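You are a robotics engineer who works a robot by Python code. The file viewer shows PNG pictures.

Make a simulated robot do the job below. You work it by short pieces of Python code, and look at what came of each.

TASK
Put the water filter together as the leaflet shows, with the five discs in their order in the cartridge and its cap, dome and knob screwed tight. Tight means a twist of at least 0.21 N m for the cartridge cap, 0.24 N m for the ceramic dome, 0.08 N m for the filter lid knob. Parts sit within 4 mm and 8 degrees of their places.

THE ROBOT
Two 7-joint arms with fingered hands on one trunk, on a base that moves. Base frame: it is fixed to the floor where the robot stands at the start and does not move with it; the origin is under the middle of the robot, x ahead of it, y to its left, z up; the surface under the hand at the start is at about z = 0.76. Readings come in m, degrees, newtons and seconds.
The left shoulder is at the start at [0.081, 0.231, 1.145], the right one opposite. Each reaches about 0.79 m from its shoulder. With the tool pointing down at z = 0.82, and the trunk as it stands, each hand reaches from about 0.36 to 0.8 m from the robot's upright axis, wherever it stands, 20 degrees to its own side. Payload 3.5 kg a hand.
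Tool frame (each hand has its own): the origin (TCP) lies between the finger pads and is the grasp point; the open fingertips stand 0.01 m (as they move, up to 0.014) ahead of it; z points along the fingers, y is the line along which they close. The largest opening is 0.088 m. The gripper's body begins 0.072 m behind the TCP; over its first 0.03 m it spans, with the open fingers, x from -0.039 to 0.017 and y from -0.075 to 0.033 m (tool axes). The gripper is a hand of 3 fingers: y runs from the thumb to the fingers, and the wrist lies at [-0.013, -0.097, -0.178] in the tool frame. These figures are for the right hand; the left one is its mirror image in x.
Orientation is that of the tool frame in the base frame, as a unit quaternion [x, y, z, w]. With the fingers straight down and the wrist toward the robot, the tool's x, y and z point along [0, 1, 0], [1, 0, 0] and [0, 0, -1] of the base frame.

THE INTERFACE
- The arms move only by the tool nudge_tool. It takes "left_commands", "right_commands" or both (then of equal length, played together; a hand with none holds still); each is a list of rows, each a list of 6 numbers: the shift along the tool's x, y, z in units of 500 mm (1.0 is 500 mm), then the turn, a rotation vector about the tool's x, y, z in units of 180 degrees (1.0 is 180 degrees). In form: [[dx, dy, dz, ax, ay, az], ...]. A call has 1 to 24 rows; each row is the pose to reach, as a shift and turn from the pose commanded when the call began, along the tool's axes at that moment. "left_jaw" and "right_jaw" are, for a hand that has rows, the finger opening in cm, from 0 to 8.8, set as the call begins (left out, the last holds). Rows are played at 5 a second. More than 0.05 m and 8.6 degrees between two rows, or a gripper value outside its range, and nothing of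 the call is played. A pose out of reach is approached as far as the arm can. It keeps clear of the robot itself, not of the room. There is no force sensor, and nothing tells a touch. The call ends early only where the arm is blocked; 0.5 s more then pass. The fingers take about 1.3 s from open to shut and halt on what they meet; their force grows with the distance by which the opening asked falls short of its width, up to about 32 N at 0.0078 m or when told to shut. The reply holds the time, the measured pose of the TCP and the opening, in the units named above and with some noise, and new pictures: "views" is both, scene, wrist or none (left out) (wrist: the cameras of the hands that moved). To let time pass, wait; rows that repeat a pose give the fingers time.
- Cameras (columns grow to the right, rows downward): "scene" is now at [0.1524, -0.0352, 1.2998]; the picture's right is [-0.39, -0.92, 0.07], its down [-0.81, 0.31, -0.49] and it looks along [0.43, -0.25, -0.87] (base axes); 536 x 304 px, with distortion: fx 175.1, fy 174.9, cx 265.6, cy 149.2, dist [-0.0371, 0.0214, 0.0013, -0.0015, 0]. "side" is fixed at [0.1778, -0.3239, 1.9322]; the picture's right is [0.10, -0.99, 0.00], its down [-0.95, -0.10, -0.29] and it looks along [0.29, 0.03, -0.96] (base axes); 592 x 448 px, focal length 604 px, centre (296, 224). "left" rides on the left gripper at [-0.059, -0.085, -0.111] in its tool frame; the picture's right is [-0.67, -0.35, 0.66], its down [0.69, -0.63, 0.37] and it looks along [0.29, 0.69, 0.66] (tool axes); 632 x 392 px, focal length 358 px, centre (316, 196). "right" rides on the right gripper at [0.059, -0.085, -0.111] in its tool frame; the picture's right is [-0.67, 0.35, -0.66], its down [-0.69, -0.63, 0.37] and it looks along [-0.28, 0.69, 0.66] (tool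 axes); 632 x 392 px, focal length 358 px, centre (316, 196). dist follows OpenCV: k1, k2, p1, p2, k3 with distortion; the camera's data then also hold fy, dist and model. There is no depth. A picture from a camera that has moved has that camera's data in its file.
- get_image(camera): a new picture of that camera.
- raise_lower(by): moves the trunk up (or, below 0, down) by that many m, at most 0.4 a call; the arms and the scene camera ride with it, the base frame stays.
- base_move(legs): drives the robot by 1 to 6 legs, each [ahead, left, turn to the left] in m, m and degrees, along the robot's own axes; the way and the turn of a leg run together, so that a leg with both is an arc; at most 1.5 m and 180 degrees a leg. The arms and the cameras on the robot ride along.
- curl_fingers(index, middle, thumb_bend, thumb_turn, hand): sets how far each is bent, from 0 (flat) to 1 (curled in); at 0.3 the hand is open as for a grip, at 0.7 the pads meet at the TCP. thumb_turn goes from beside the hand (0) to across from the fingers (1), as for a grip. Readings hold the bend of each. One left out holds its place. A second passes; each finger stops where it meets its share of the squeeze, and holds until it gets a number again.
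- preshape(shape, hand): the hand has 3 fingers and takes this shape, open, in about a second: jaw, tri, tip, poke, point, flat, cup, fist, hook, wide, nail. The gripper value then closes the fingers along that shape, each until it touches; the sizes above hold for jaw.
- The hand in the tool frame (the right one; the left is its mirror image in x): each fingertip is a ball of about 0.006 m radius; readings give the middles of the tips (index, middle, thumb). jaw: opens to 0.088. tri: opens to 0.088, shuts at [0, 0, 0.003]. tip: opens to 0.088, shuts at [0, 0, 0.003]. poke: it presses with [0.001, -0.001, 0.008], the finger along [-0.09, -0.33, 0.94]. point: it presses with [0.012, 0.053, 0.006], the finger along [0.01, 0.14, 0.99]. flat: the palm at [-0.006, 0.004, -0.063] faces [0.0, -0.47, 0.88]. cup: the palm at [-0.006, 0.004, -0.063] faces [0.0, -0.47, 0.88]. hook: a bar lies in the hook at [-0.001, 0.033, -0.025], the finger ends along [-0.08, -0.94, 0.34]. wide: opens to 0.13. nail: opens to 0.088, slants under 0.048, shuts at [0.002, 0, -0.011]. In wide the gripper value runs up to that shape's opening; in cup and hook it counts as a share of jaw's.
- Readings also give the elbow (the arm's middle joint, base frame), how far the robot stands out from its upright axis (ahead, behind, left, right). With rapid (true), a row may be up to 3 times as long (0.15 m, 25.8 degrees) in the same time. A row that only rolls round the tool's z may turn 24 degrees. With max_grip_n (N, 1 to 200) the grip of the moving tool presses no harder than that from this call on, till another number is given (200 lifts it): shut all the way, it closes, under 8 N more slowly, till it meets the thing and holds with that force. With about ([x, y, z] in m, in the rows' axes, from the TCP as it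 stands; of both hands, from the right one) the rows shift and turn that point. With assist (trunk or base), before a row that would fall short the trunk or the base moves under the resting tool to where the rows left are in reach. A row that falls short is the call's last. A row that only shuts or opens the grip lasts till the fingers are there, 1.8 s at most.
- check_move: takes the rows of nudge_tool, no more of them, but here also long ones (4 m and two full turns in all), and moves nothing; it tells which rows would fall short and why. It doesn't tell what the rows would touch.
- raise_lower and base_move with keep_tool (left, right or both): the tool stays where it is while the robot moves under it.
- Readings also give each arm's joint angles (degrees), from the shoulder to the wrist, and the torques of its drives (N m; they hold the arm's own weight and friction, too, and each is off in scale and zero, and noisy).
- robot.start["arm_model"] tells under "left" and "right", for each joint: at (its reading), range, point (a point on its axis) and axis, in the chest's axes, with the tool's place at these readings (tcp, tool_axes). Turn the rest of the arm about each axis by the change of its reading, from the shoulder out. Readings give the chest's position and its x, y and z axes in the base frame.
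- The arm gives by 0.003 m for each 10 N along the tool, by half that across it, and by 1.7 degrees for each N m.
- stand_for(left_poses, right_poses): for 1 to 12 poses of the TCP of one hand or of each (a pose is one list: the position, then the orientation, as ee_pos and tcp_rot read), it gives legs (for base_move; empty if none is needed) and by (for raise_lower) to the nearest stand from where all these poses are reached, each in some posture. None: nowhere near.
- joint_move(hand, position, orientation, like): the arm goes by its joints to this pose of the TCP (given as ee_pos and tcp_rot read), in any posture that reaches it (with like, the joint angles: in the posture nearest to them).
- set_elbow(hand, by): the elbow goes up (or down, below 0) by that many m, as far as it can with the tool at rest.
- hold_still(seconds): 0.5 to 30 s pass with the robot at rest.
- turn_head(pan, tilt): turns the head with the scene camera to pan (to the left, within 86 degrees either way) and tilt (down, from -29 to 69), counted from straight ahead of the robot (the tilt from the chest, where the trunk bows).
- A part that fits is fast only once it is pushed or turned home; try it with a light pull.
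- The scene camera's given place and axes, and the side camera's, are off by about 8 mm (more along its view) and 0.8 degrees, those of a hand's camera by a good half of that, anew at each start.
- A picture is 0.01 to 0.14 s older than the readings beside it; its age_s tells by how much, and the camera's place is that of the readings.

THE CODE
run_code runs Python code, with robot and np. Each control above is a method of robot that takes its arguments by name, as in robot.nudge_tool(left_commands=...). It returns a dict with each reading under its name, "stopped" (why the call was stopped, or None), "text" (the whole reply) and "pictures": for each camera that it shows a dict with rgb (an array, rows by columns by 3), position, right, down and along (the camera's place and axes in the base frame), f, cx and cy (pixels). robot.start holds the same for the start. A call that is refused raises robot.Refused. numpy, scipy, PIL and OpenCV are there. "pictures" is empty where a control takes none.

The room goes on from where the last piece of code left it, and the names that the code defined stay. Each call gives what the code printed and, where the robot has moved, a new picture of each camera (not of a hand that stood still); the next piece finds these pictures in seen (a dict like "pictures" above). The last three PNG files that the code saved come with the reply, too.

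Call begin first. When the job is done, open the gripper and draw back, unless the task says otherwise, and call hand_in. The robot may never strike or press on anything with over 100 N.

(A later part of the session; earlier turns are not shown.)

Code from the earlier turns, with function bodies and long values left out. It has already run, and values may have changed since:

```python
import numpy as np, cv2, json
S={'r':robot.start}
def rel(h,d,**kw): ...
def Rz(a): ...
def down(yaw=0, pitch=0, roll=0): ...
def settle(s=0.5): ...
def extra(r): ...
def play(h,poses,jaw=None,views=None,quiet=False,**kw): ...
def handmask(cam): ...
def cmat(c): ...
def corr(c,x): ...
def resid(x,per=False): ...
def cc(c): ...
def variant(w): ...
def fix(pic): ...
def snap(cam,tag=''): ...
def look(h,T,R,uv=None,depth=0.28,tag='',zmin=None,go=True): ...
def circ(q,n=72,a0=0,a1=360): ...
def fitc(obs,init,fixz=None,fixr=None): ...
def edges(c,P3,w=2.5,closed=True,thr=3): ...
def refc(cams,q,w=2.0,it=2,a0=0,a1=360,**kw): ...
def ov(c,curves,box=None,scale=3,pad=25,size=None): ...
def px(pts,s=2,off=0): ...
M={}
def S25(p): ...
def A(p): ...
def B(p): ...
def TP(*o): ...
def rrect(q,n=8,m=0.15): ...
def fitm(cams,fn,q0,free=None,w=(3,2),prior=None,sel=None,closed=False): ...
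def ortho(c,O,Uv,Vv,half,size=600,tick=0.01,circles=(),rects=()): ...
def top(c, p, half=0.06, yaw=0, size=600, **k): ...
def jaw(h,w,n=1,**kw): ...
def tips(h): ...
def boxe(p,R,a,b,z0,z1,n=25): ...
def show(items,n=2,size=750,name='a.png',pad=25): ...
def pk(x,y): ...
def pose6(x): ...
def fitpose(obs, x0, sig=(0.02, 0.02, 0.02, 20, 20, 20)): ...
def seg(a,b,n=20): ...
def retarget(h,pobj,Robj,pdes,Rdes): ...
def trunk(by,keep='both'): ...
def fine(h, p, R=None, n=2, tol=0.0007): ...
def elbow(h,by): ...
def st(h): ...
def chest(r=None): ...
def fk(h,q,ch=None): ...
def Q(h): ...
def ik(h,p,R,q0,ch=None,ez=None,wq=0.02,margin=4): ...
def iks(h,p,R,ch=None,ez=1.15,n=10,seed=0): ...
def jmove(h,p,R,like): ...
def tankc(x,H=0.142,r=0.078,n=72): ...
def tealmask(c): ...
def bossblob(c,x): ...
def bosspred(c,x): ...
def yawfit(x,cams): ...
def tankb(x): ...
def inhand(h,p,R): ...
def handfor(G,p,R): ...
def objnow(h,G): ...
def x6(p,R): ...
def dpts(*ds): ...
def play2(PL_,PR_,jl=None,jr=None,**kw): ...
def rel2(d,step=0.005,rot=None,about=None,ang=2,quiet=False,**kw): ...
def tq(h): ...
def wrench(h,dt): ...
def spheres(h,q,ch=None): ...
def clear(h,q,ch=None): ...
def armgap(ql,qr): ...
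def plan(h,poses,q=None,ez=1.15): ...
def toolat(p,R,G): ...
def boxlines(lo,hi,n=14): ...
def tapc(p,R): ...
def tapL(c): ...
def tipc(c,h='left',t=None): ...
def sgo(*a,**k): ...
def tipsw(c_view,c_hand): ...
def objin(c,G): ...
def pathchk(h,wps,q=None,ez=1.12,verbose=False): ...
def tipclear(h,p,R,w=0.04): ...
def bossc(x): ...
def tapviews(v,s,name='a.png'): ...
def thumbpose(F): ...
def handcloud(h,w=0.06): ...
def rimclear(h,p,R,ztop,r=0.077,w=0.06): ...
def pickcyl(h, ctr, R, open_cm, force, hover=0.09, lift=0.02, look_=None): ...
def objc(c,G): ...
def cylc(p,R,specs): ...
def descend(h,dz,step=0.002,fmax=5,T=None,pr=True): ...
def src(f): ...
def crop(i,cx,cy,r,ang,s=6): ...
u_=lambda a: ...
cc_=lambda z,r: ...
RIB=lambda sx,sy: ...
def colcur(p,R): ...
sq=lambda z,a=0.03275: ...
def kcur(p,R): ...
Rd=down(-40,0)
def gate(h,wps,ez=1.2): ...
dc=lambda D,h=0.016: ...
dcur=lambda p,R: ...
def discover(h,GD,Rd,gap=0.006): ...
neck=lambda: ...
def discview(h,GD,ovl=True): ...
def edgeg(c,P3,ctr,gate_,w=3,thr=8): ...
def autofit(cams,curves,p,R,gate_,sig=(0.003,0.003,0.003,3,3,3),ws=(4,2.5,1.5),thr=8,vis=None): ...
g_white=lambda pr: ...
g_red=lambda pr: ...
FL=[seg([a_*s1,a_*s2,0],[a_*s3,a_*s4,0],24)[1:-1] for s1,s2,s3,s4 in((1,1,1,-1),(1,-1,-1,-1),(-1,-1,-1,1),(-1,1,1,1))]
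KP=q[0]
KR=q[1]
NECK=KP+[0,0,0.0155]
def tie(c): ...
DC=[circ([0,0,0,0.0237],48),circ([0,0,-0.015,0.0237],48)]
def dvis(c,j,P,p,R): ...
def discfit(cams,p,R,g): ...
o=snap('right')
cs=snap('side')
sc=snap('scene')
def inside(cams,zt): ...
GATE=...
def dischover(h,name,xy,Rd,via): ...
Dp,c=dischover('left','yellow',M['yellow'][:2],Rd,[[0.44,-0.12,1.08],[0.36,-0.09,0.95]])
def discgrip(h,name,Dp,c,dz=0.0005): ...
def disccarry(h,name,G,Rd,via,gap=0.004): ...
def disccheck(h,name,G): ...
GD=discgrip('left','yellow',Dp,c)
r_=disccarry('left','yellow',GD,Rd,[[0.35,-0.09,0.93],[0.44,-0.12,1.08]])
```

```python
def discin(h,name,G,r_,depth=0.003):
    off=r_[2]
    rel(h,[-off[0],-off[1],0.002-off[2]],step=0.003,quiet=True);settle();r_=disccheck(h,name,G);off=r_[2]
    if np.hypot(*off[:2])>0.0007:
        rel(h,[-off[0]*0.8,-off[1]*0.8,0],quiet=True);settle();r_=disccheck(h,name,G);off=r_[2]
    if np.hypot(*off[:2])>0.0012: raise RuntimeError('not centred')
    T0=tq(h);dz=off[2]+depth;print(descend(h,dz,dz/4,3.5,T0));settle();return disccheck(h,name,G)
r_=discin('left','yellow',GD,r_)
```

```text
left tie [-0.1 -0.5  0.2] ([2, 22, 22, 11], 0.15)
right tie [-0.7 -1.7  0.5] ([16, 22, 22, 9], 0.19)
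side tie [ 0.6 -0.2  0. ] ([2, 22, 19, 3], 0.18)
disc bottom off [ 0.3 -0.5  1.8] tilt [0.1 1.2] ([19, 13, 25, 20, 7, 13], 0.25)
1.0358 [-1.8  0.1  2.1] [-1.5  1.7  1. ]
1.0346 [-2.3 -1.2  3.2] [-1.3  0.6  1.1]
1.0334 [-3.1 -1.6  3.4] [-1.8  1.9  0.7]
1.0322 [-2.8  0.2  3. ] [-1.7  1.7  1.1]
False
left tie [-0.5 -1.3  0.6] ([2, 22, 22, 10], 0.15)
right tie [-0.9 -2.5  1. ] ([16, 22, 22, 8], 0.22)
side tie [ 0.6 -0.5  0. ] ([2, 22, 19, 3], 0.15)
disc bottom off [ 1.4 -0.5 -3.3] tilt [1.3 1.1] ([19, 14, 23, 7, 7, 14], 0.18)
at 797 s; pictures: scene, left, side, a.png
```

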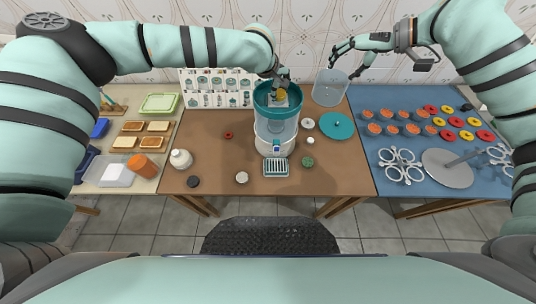

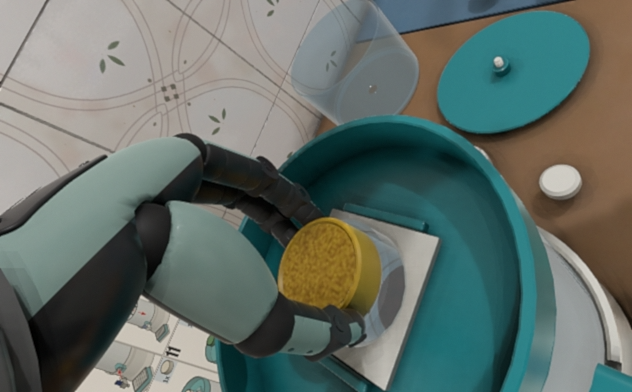

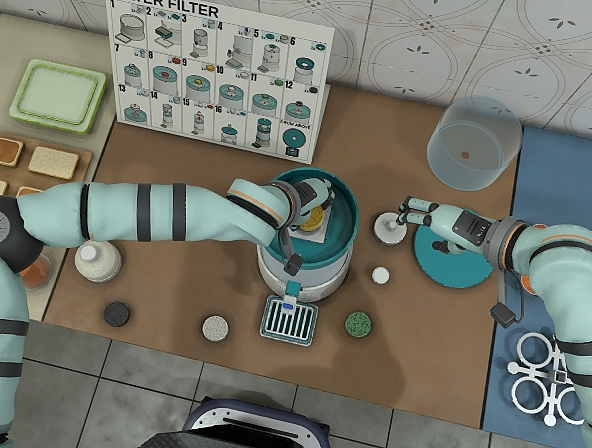

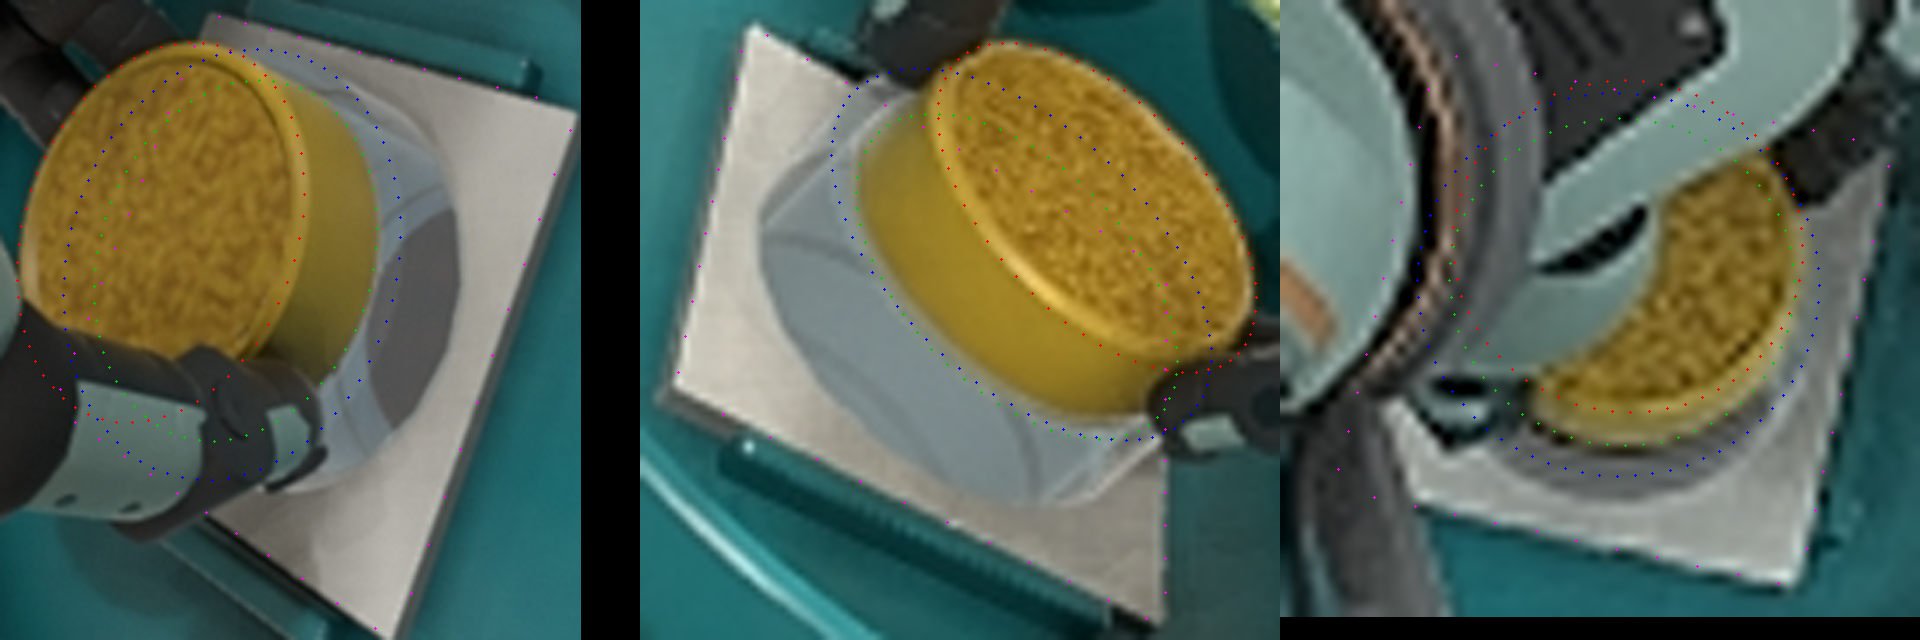

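```python
def discdrop(h,n):
    jaw(h,6.4,n=4);settle();rel(h,[0,0,0.04],step=0.012,quiet=True);settle()
    c=snap(h);cs=snap('side');zt=KP[2]-0.075+0.015*n
    cur=[circ([*NECK,0.0275]),circ([NECK[0],NECK[1],zt,0.0237]),circ([NECK[0],NECK[1],zt-0.015,0.0237])]
    show([(tie(c),cur),(tie(cs),cur)],n=2,size=700,pad=10,name='c.png');return c,cs
rel('left',[-0.0007,0,0],quiet=True)
_=discdrop('left',2)
Dp,c=dischover('left','cream',M['cream'][:2],Rd,[[0.42,-0.15,1.08],[0.33,-0.15,0.97]])
```

```text
left tie [-0.9 -2.1  0.5] ([20, 22, 21, 8], 0.13)
side tie [-0.1 -0.2  0.1] ([12, 22, 17, 6], 0.18)
left gate err 0.0 j4 99 138 end [  90.   26. -143.  113.    8.  -60.  156.]
left p [ 0.4192 -0.1515  1.0823] err [-0.8 -1.5  2.3] [ 0.4  0.  -0.2] w 0.0653 elb [0.26 0.19 1.31]
left p [ 0.3284 -0.1506  0.9729] err [-1.6 -0.6  2.9] [ 0.3 -0.  -0.2] w 0.0653 elb [0.27 0.2  1.24]
left p [ 0.3088 -0.1592  0.8671] err [-1.4 -0.2  2.3] [ 0.4  0.  -0.2] w 0.0654 elb [0.26 0.18 1.15]
left p [ 0.3082 -0.1609  0.8084] err [-2.  -1.9  3.6] [ 0.4  0.  -0.2] w 0.0654 elb [0.26 0.17 1.11]
fine left [ 0.3093 -0.1584  0.804 ] [-0.9  0.6 -0.8]
cream [ 0.3106 -0.1596  0.7748] ([25, 18], 0.14)
at 811 s; pictures: scene, left, side, c.png, a.png
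```

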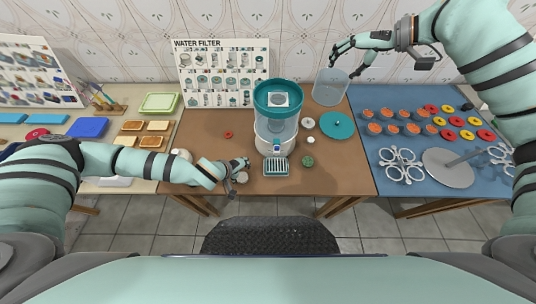

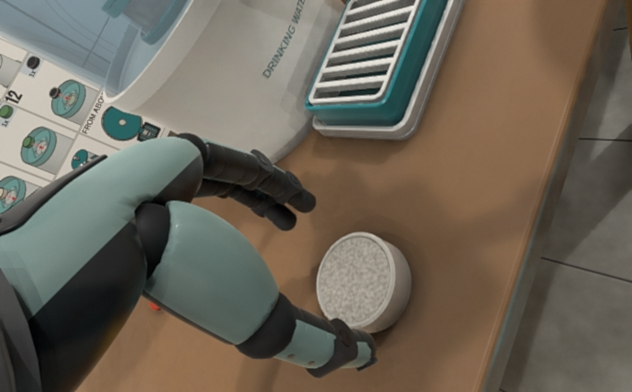

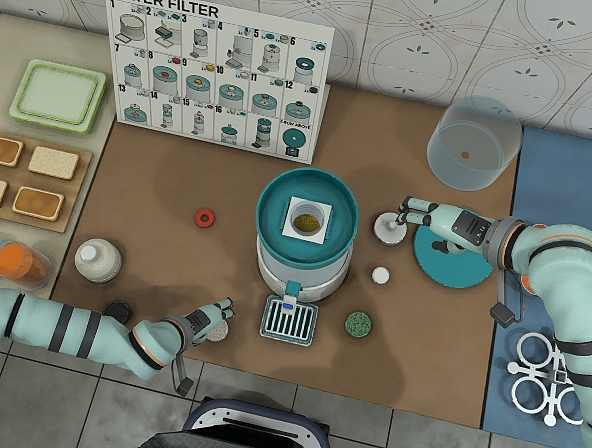

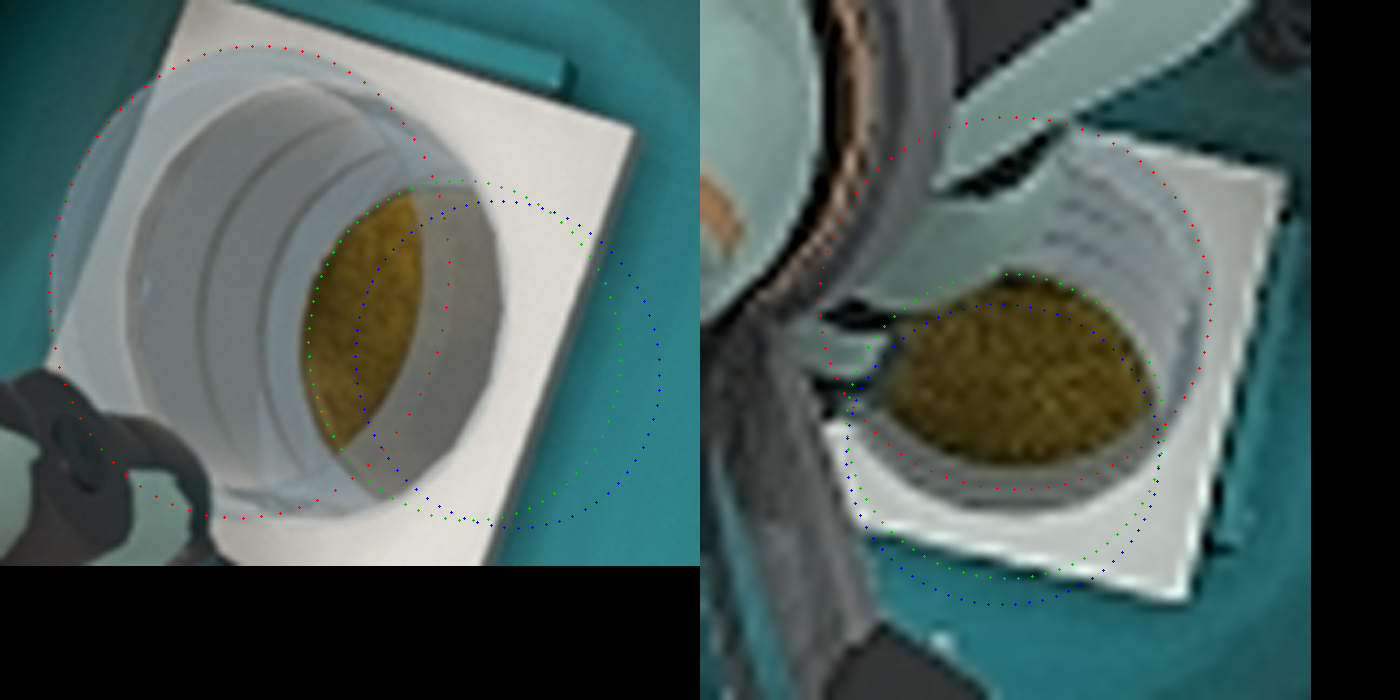

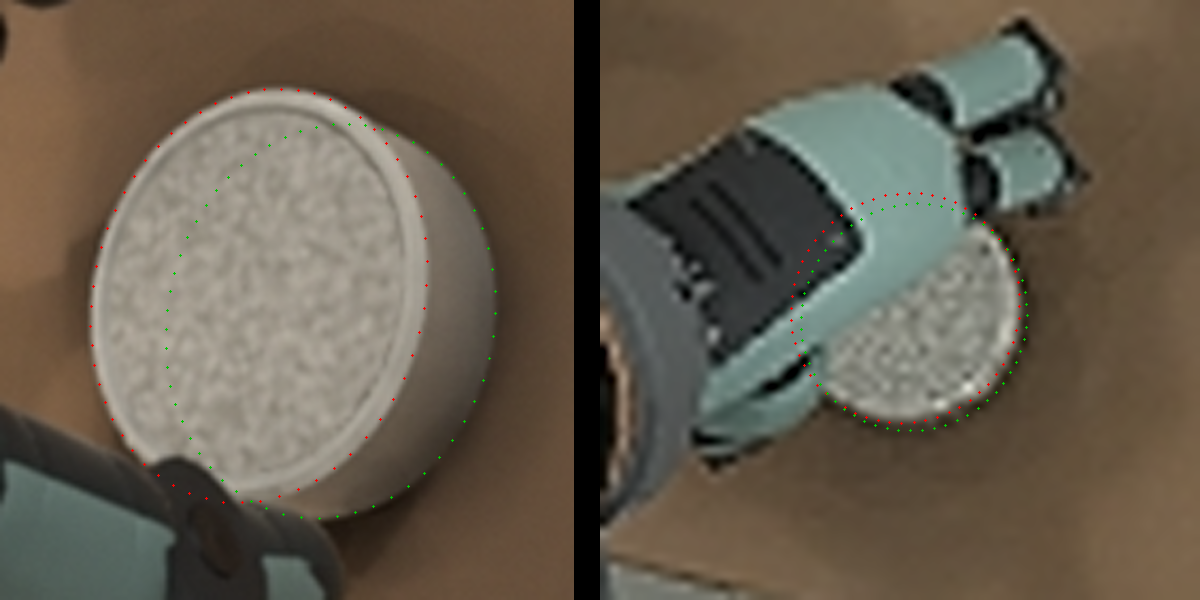

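```python
GD=discgrip('left','cream',Dp,c,dz=0.0)
GATE['cream']=lambda pr:2*pr[:,0]-1.5*pr[:,2]
r_=disccarry('left','cream',GD,Rd,[[0.33,-0.15,0.95],[0.42,-0.15,1.08]])
```

```text
left p [ 0.3118 -0.1605  0.775 ] err [-1.4  0.4  3. ] [ 0.4  0.  -0.2] w 0.0405 elb [0.25 0.16 1.09]
in hand [0.0008 0.0008 0.0006] [-1.5663 -1.3121] ([20, 16], 0.16) [[-0.0068, 0.0263, 0.0035], [0.0068, 0.0255, 0.0032], [-0.0008, -0.029, 0.0029]]
left p [ 0.3263 -0.1501  0.9511] err [-3.7 -0.1  1.1] [ 0.4  0.  -0.2] w 0.0398 elb [0.27 0.19 1.22]
left p [ 0.4182 -0.1485  1.0822] err [-1.8  1.5  2.2] [ 0.4  0.  -0.2] w 0.0393 elb [0.26 0.19 1.31]
left p [ 0.4649 -0.3113  1.083 ] err [-2.3  1.4  4.2] [ 0.4 -0.1 -0.1] w 0.0398 elb [0.32 0.04 1.3 ]
left p [ 0.4662 -0.3133  1.0467] err [-1.  -0.6  2.9] [ 0.4 -0.1 -0.1] w 0.0397 elb [0.33 0.03 1.28]
fine left [ 0.4671 -0.3129  1.0441] [-0.1 -0.2  0.3]
left tie [-1.4 -1.1  0.1] ([2, 22, 22, 10], 0.13)
right tie [-0.3 -1.8  0.5] ([15, 22, 22, 9], 0.2)
side tie [-0.4 -0.3 -0.1] ([3, 22, 20, 8], 0.21)
disc bottom off [-0.7  1.9  7. ] tilt [1.3 1. ] ([19, 8, 26, 18, 7, 16], 0.2)
at 829 s; pictures: scene, left, side, b.png, a.png
```

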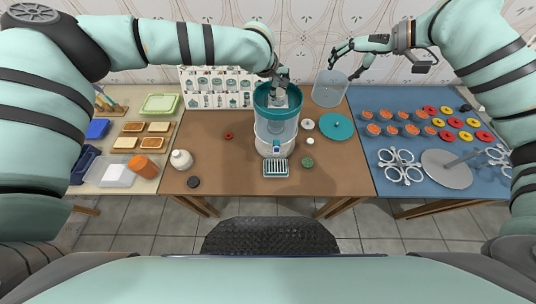

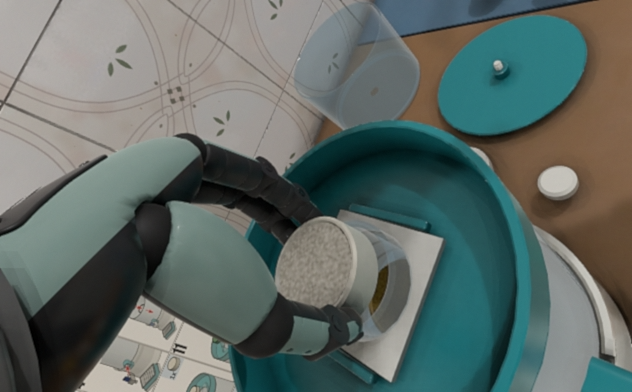

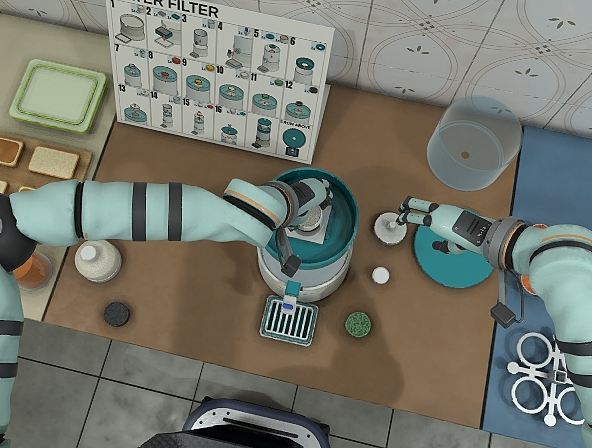

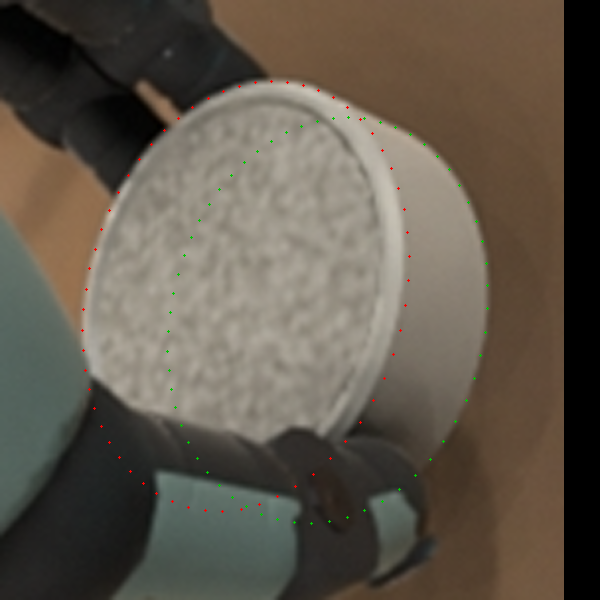

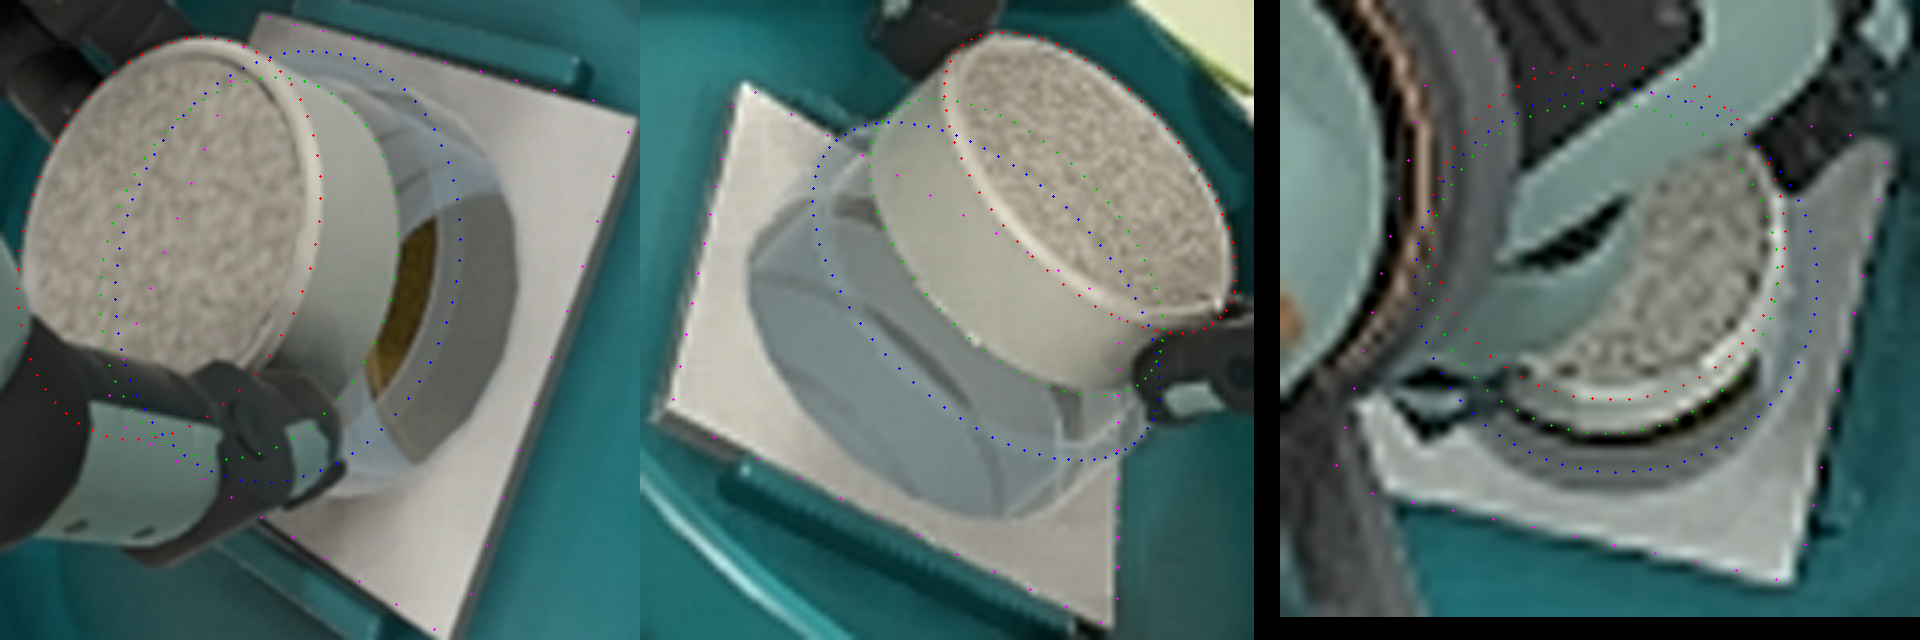

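```python
r_=discin('left','cream',GD,r_,depth=0.0025)
```

```text
left tie [-1.9 -1.  -0.3] ([1, 22, 22, 10], 0.14)
right tie [-0.1 -1.6  0.3] ([17, 22, 22, 10], 0.19)
side tie [-0.4 -0.2 -0. ] ([3, 22, 19, 2], 0.18)
disc bottom off [0.4 0.  2. ] tilt [1.3 1.2] ([17, 7, 26, 18, 7, 16], 0.21)
1.035 [-1.5  0.4  4.9] [ 0.9 -1.1  0.3]
1.0338 [-1.9 -0.3  3.5] [-1.6  1.1  1.1]
1.0327 [-2.4  0.8  3.7] [ 1.  -2.4 -0.6]
1.0316 [-2.3 -0.7  2.6] [ 0.8 -1.1  1.2]
False
left tie [ 0.1  2.3 -2.9] ([7, 21, 2], 0.16)
right tie [-0.1 -1.4  0.1] ([11, 22, 22, 7], 0.19)
side tie [-0.6 -0.2 -0.1] ([2, 22, 19, 3], 0.15)
disc bottom off [-0.1 -2.1 -2. ] tilt [ 2.3 -0.1] ([8, 6, 17, 2, 1, 7], 0.3)
at 833 s; pictures: scene, left, side, a.png
```

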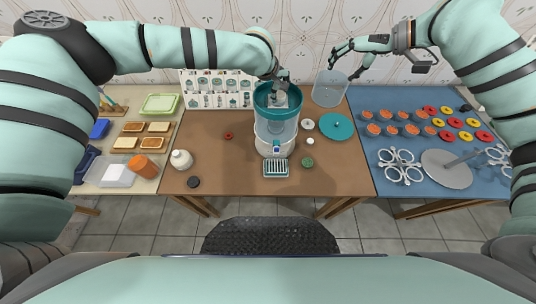

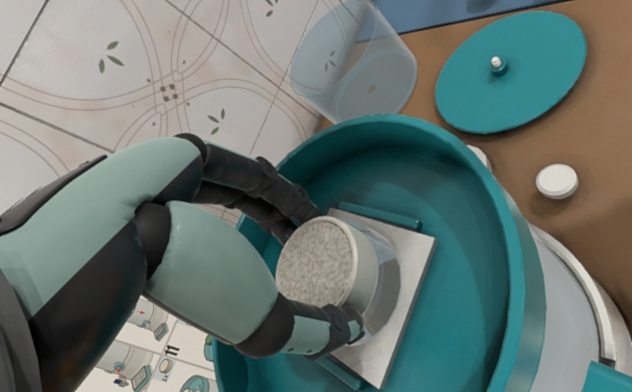

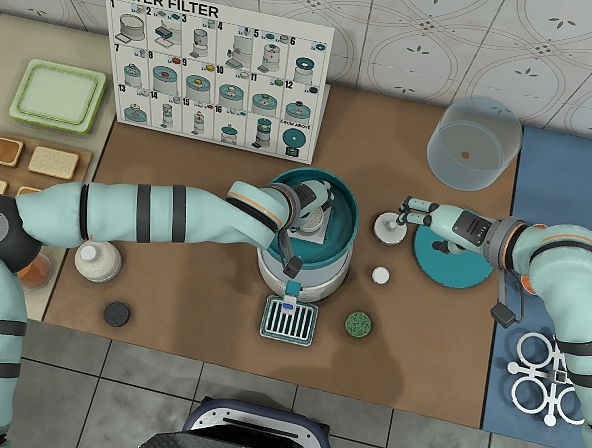

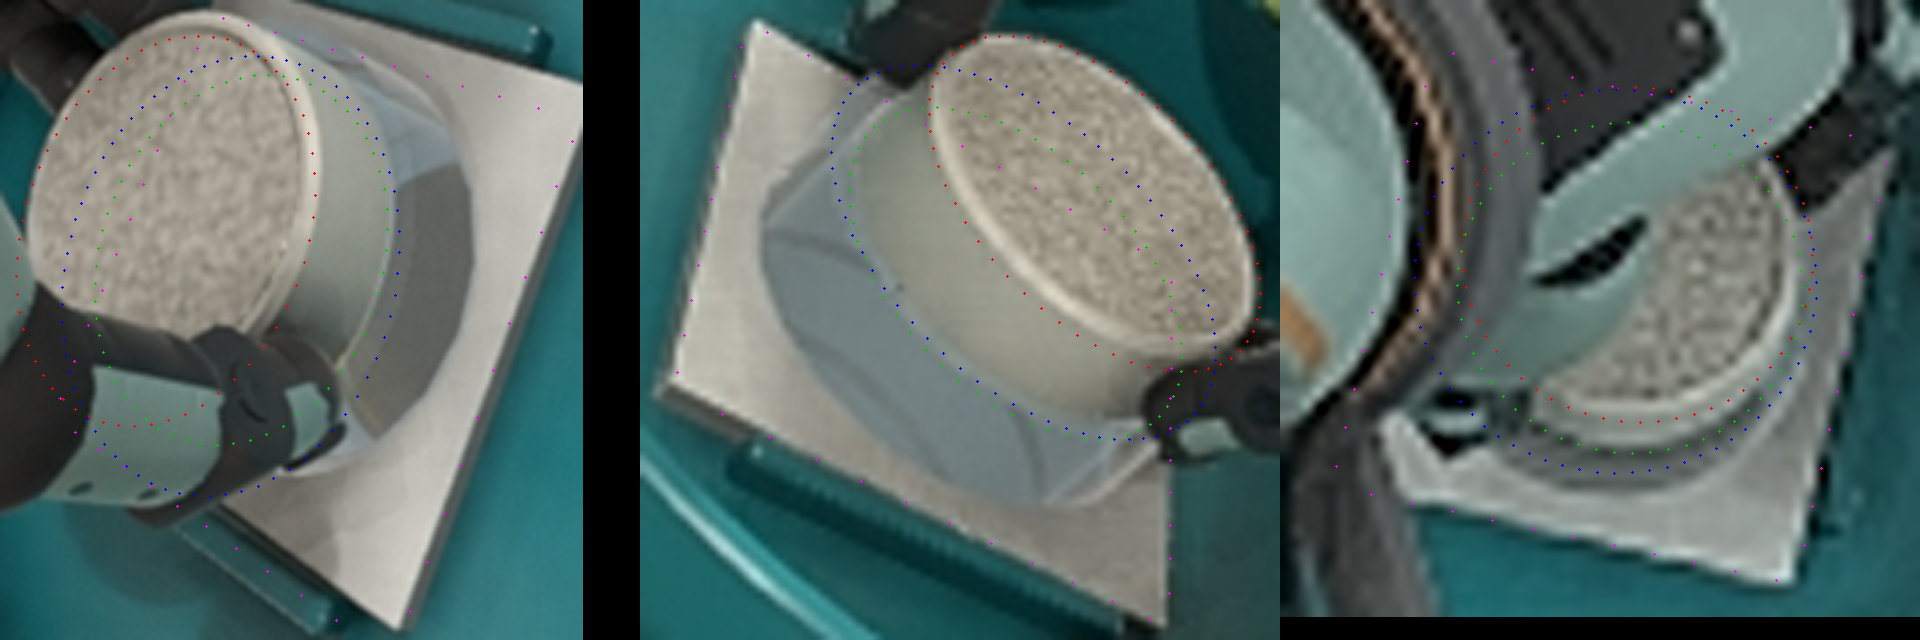

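```python
def tie(c):
    q=autofit([c],FL,KP,KR,g_white,sig=(.002,.002,.001,.01,.01,.5),ws=(8,4,2.5,1.5))
    d=dict(c);d['position']=np.array(c['position'])-q[2][:3];print(c['cam'],'tie',(q[2][:3]*1000).round(1),q[3:]);return d
_=discdrop('left',3)
RVL=down(-72,20);PVL=np.array([0.47,-0.15,1.13])
gate('left',[(PVL,RVL)]);sgo('left',PVL,RVL,jaw=5)
Rr=down(25,0)
Dp,c=dischover('right','green',[0.3445,-0.428],Rr,[[0.40,-0.48,1.08],[0.35,-0.45,0.95]])
```

```text
left tie [-0.7 -1.6  0.6] ([21, 22, 22, 11], 0.11)
side tie [-0.1 -0.3  0.1] ([12, 22, 18, 11], 0.22)
left gate err 0.0 j4 98 105 end [ 60.  64. -41. 103. 119. -58.  -6.]
left p [ 0.4665 -0.1492  1.132 ] err [-3.5  0.8  2. ] [ 0.3  0.  -0.2] w 0.0499 elb [0.25 0.22 1.26]
right gate err 0.0 j4 103 126 end [  87.   39. -140.  103.   -5.  -41.  148.]
right p [ 0.4    -0.4806  1.0796] err [ 0.  -0.6 -0.4] [-0.2  0.1  0. ] w 0.0497 elb [ 0.11 -0.73  1.21]
right p [ 0.3491 -0.4544  0.9504] err [-0.9 -4.4  0.4] [-0.2 -0.   0.1] w 0.0497 elb [ 0.08 -0.73  1.13]
right p [ 0.3452 -0.4306  0.8648] err [ 0.7 -2.6  0. ] [-0.2 -0.   0.1] w 0.0635 elb [ 0.07 -0.7   1.07]
right p [ 0.3441 -0.4299  0.804 ] err [-0.4 -1.9 -0.8] [-0.2 -0.   0.1] w 0.0635 elb [ 0.06 -0.68  1.05]
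fine right [ 0.3441 -0.4283  0.8061] [-0.4 -0.3  1.3]
green [ 0.346  -0.4285  0.7736] ([26, 20], 0.13)
at 850 s; pictures: scene, right, left, side, c.png, a.png
```

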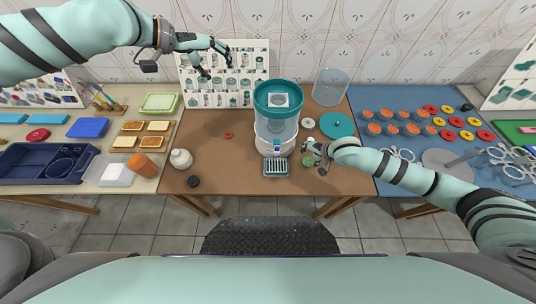

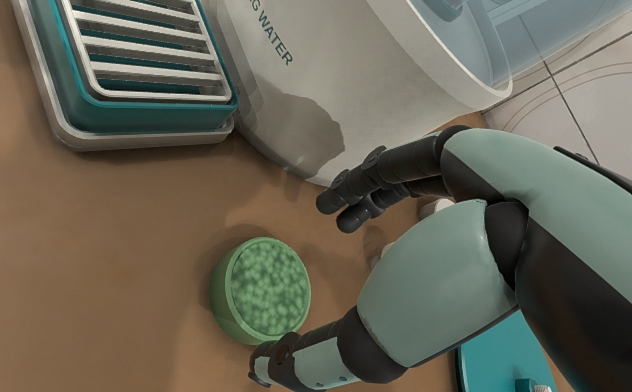

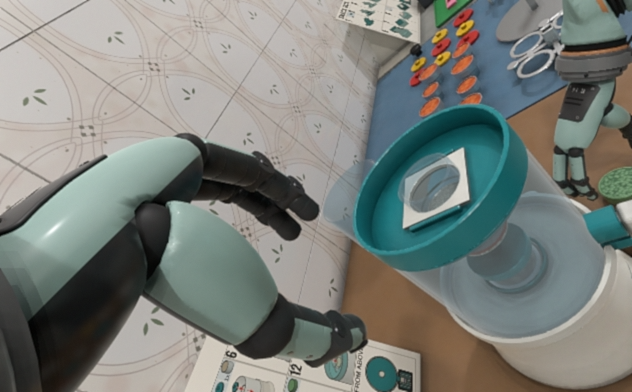

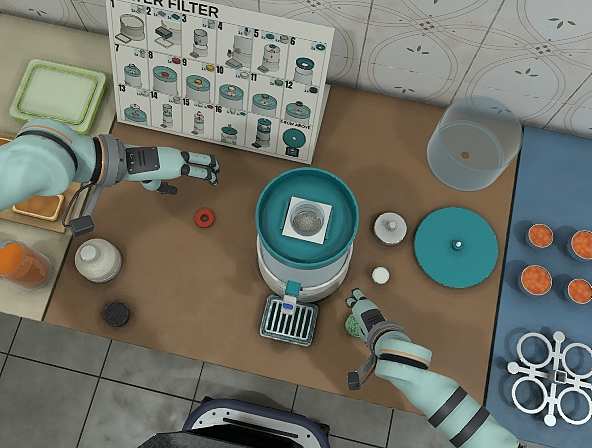

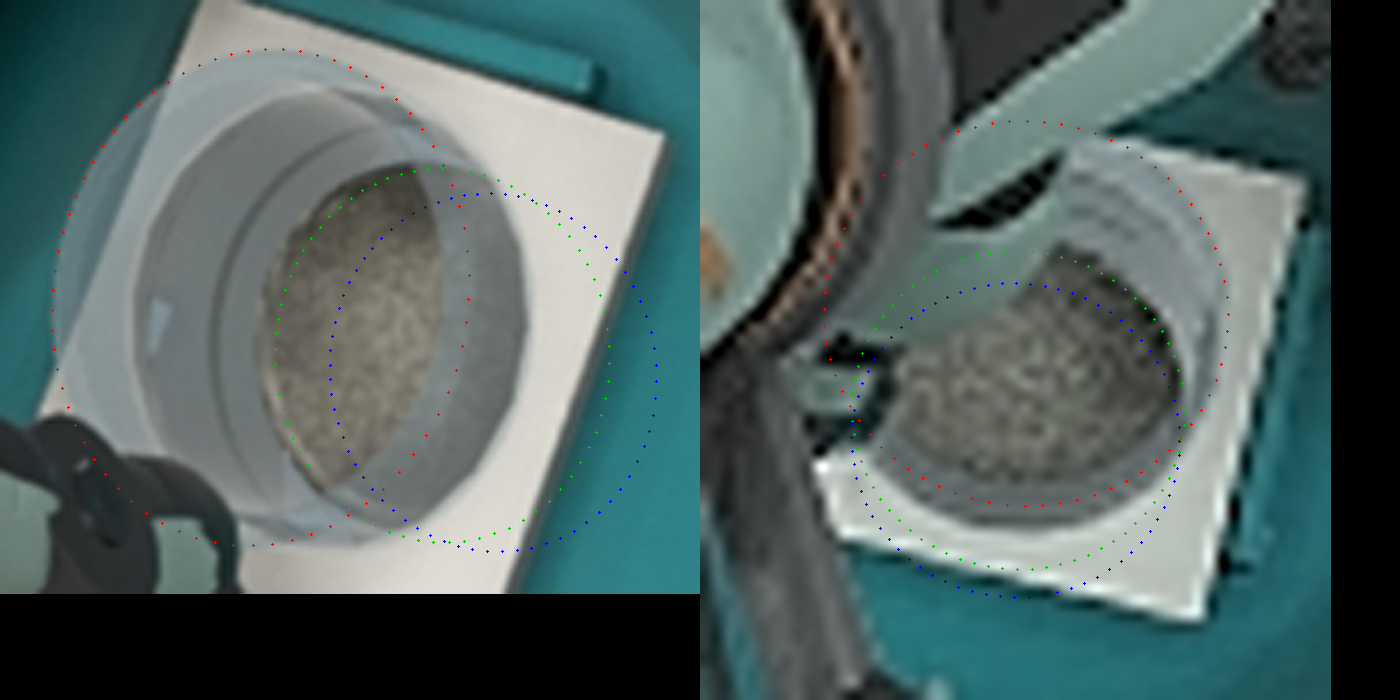

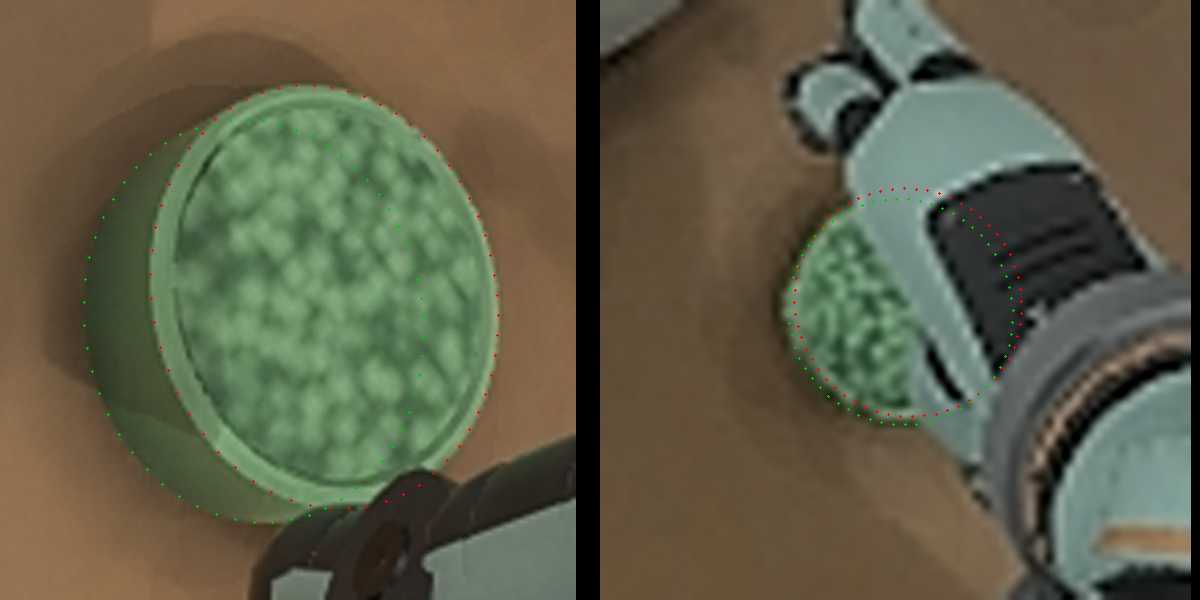

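```python
GD=discgrip('right','green',Dp,c,dz=0.0005)
GATE['green']=lambda pr:pr[:,1]-pr[:,2]
r_=disccarry('right','green',GD,Rr,[[0.35,-0.45,0.95],[0.40,-0.47,1.08]])
```

```text
right p [ 0.3446 -0.4302  0.7734] err [-1.2 -4.6 -0.1] [-0.2 -0.   0.1] w 0.0408 elb [ 0.06 -0.67  1.03]
in hand [0.0002 0.0015 0.0001] [-0.7125 -1.4695] ([21, 14], 0.15) [[0.0074, 0.0265, 0.0043], [-0.0072, 0.0254, 0.0024], [-0.0003, -0.0276, 0.0033]]
right p [ 0.3503 -0.4518  0.95  ] err [ 0.3 -1.8  0. ] [-0.2 -0.1  0.1] w 0.0408 elb [ 0.08 -0.72  1.13]
right p [ 0.3991 -0.4702  1.0805] err [-0.9 -0.2  0.5] [-0.2 -0.   0.1] w 0.0406 elb [ 0.12 -0.72  1.21]
right p [ 0.4664 -0.3145  1.0774] err [-0.6 -1.1 -0.9] [-0.2 -0.1  0.1] w 0.0402 elb [ 0.23 -0.6   1.19]
right p [ 0.4685 -0.313   1.0423] err [ 1.5  0.4 -1. ] [-0.2 -0.1  0.1] w 0.0396 elb [ 0.23 -0.6   1.17]
fine right [ 0.4672 -0.3132  1.0444] [0.2 0.2 1.1]
right tie [-0.2 -0.2  0.1] ([2, 8, 21, 22], 0.16)
left tie [-3.   2.2  1.4] ([14, 13, 22, 22], 0.17)
side tie [-0.2  0.1 -0.1] ([3, 2, 14, 22], 0.18)
disc bottom off [-1.2  0.2  6.6] tilt [0.6 2.2] ([21, 5, 24, 18, 6, 12], 0.21)
at 865 s; pictures: scene, right, side, b.png, a.png
```

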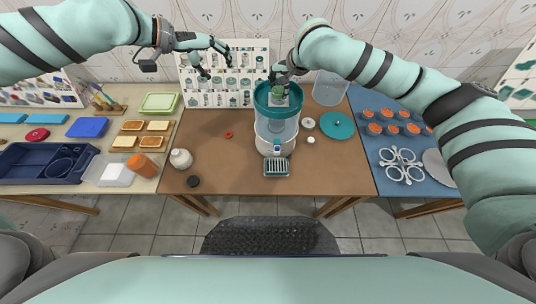

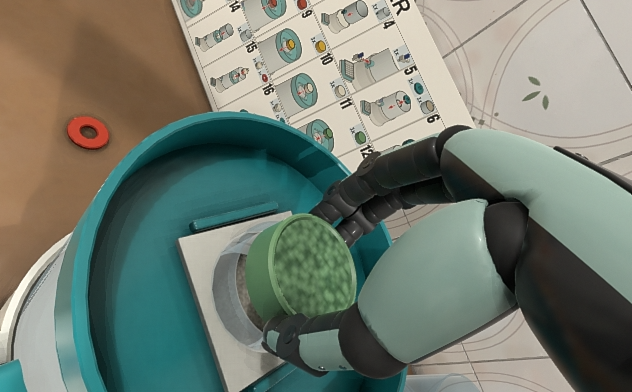

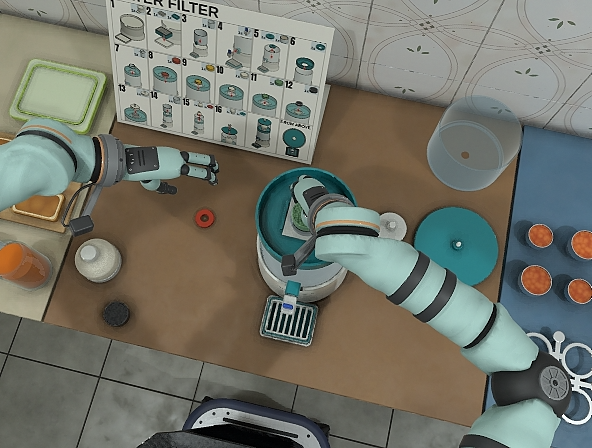

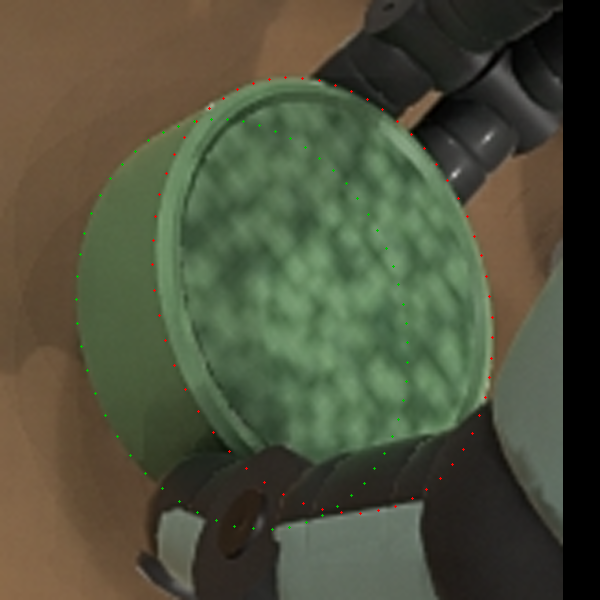

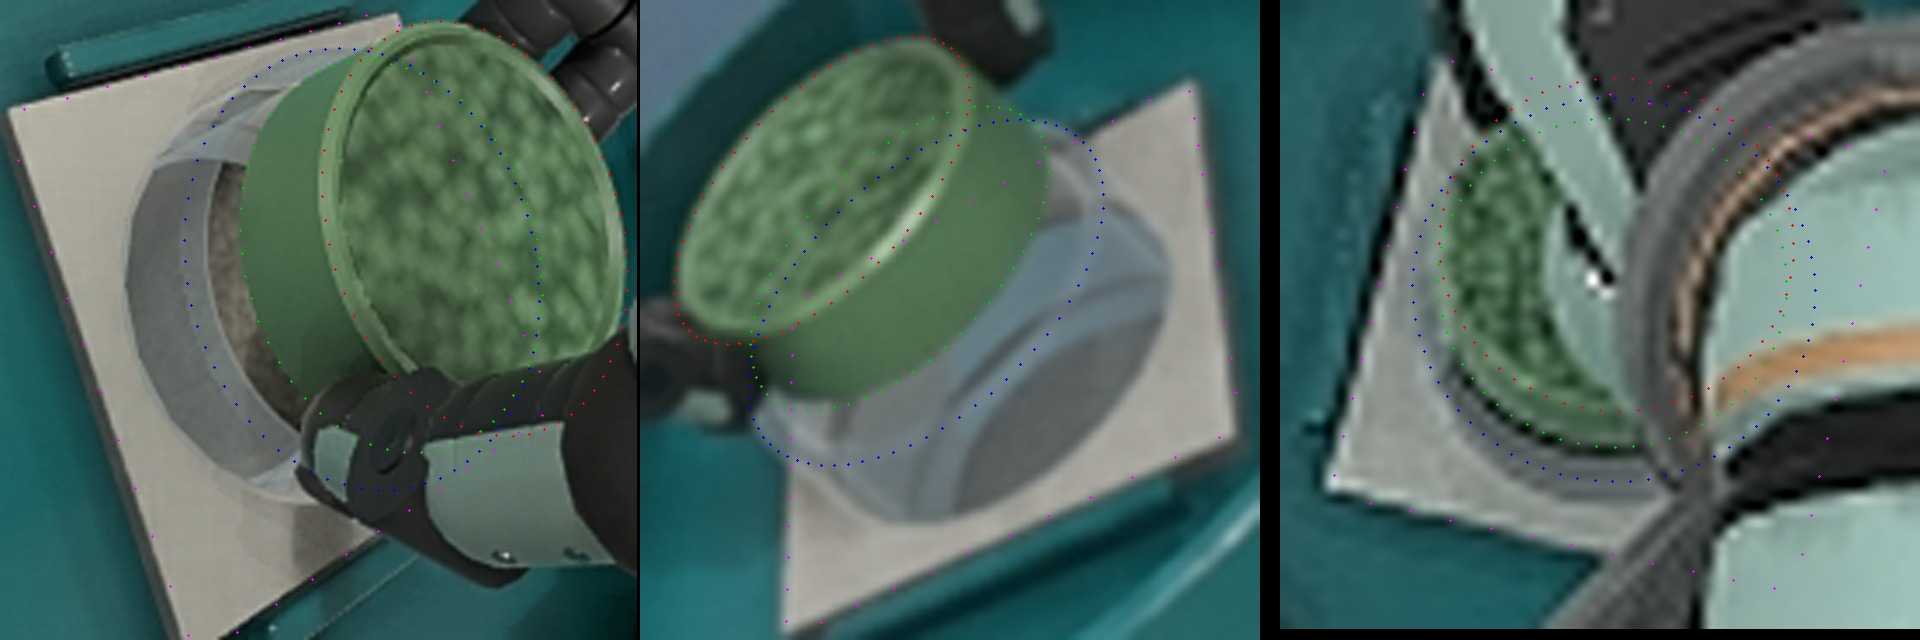

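```python
r_=discin('right','green',GD,r_,depth=0.0025)
```

```text
right tie [-0.8 -1.1 -0.7] ([2, 7, 21, 22], 0.18)
left tie [-3.   2.   1.3] ([12, 8, 22, 22], 0.16)
side tie [-0.2  0.1 -0. ] ([4, 1, 15, 22], 0.15)
disc bottom off [-0.2 -0.8  2.2] tilt [0.9 2.2] ([20, 7, 23, 12, 7, 14], 0.27)
right tie [-0.8 -1.1 -0.7] ([3, 7, 21, 22], 0.18)
left tie [-3.   2.   1.3] ([12, 8, 22, 22], 0.16)
side tie [-0.1  0.1 -0. ] ([3, 1, 15, 22], 0.14)
disc bottom off [-0.3 -0.8  2.2] tilt [1.1 2.1] ([20, 8, 23, 14, 7, 14], 0.26)
1.0375 [-0.8  0.3 -0.4] [1.3 1.  0.3]
1.0363 [ 0.2 -0.5 -0.8] [-0.4 -0.5  0.8]
1.0351 [ 0.  -1.3  0. ] [-0.5  0.4  0.6]
1.0339 [-0.1 -1.1 -0.7] [-0.6  1.1  0.5]
False
right tie [-0.2 -0.2  0.1] ([3, 6, 21, 22], 0.13)
left tie [-2.8  1.5  0.8] ([11, 9, 22, 22], 0.16)
side tie [-0.2  0.1 -0. ] ([1, 15, 22], 0.16)
disc bottom off [-1.1 -0.9 -1.9] tilt [-0.5  2.1] ([19, 6, 22, 11, 7, 9], 0.32)
at 869 s; pictures: scene, right, side, a.png
```

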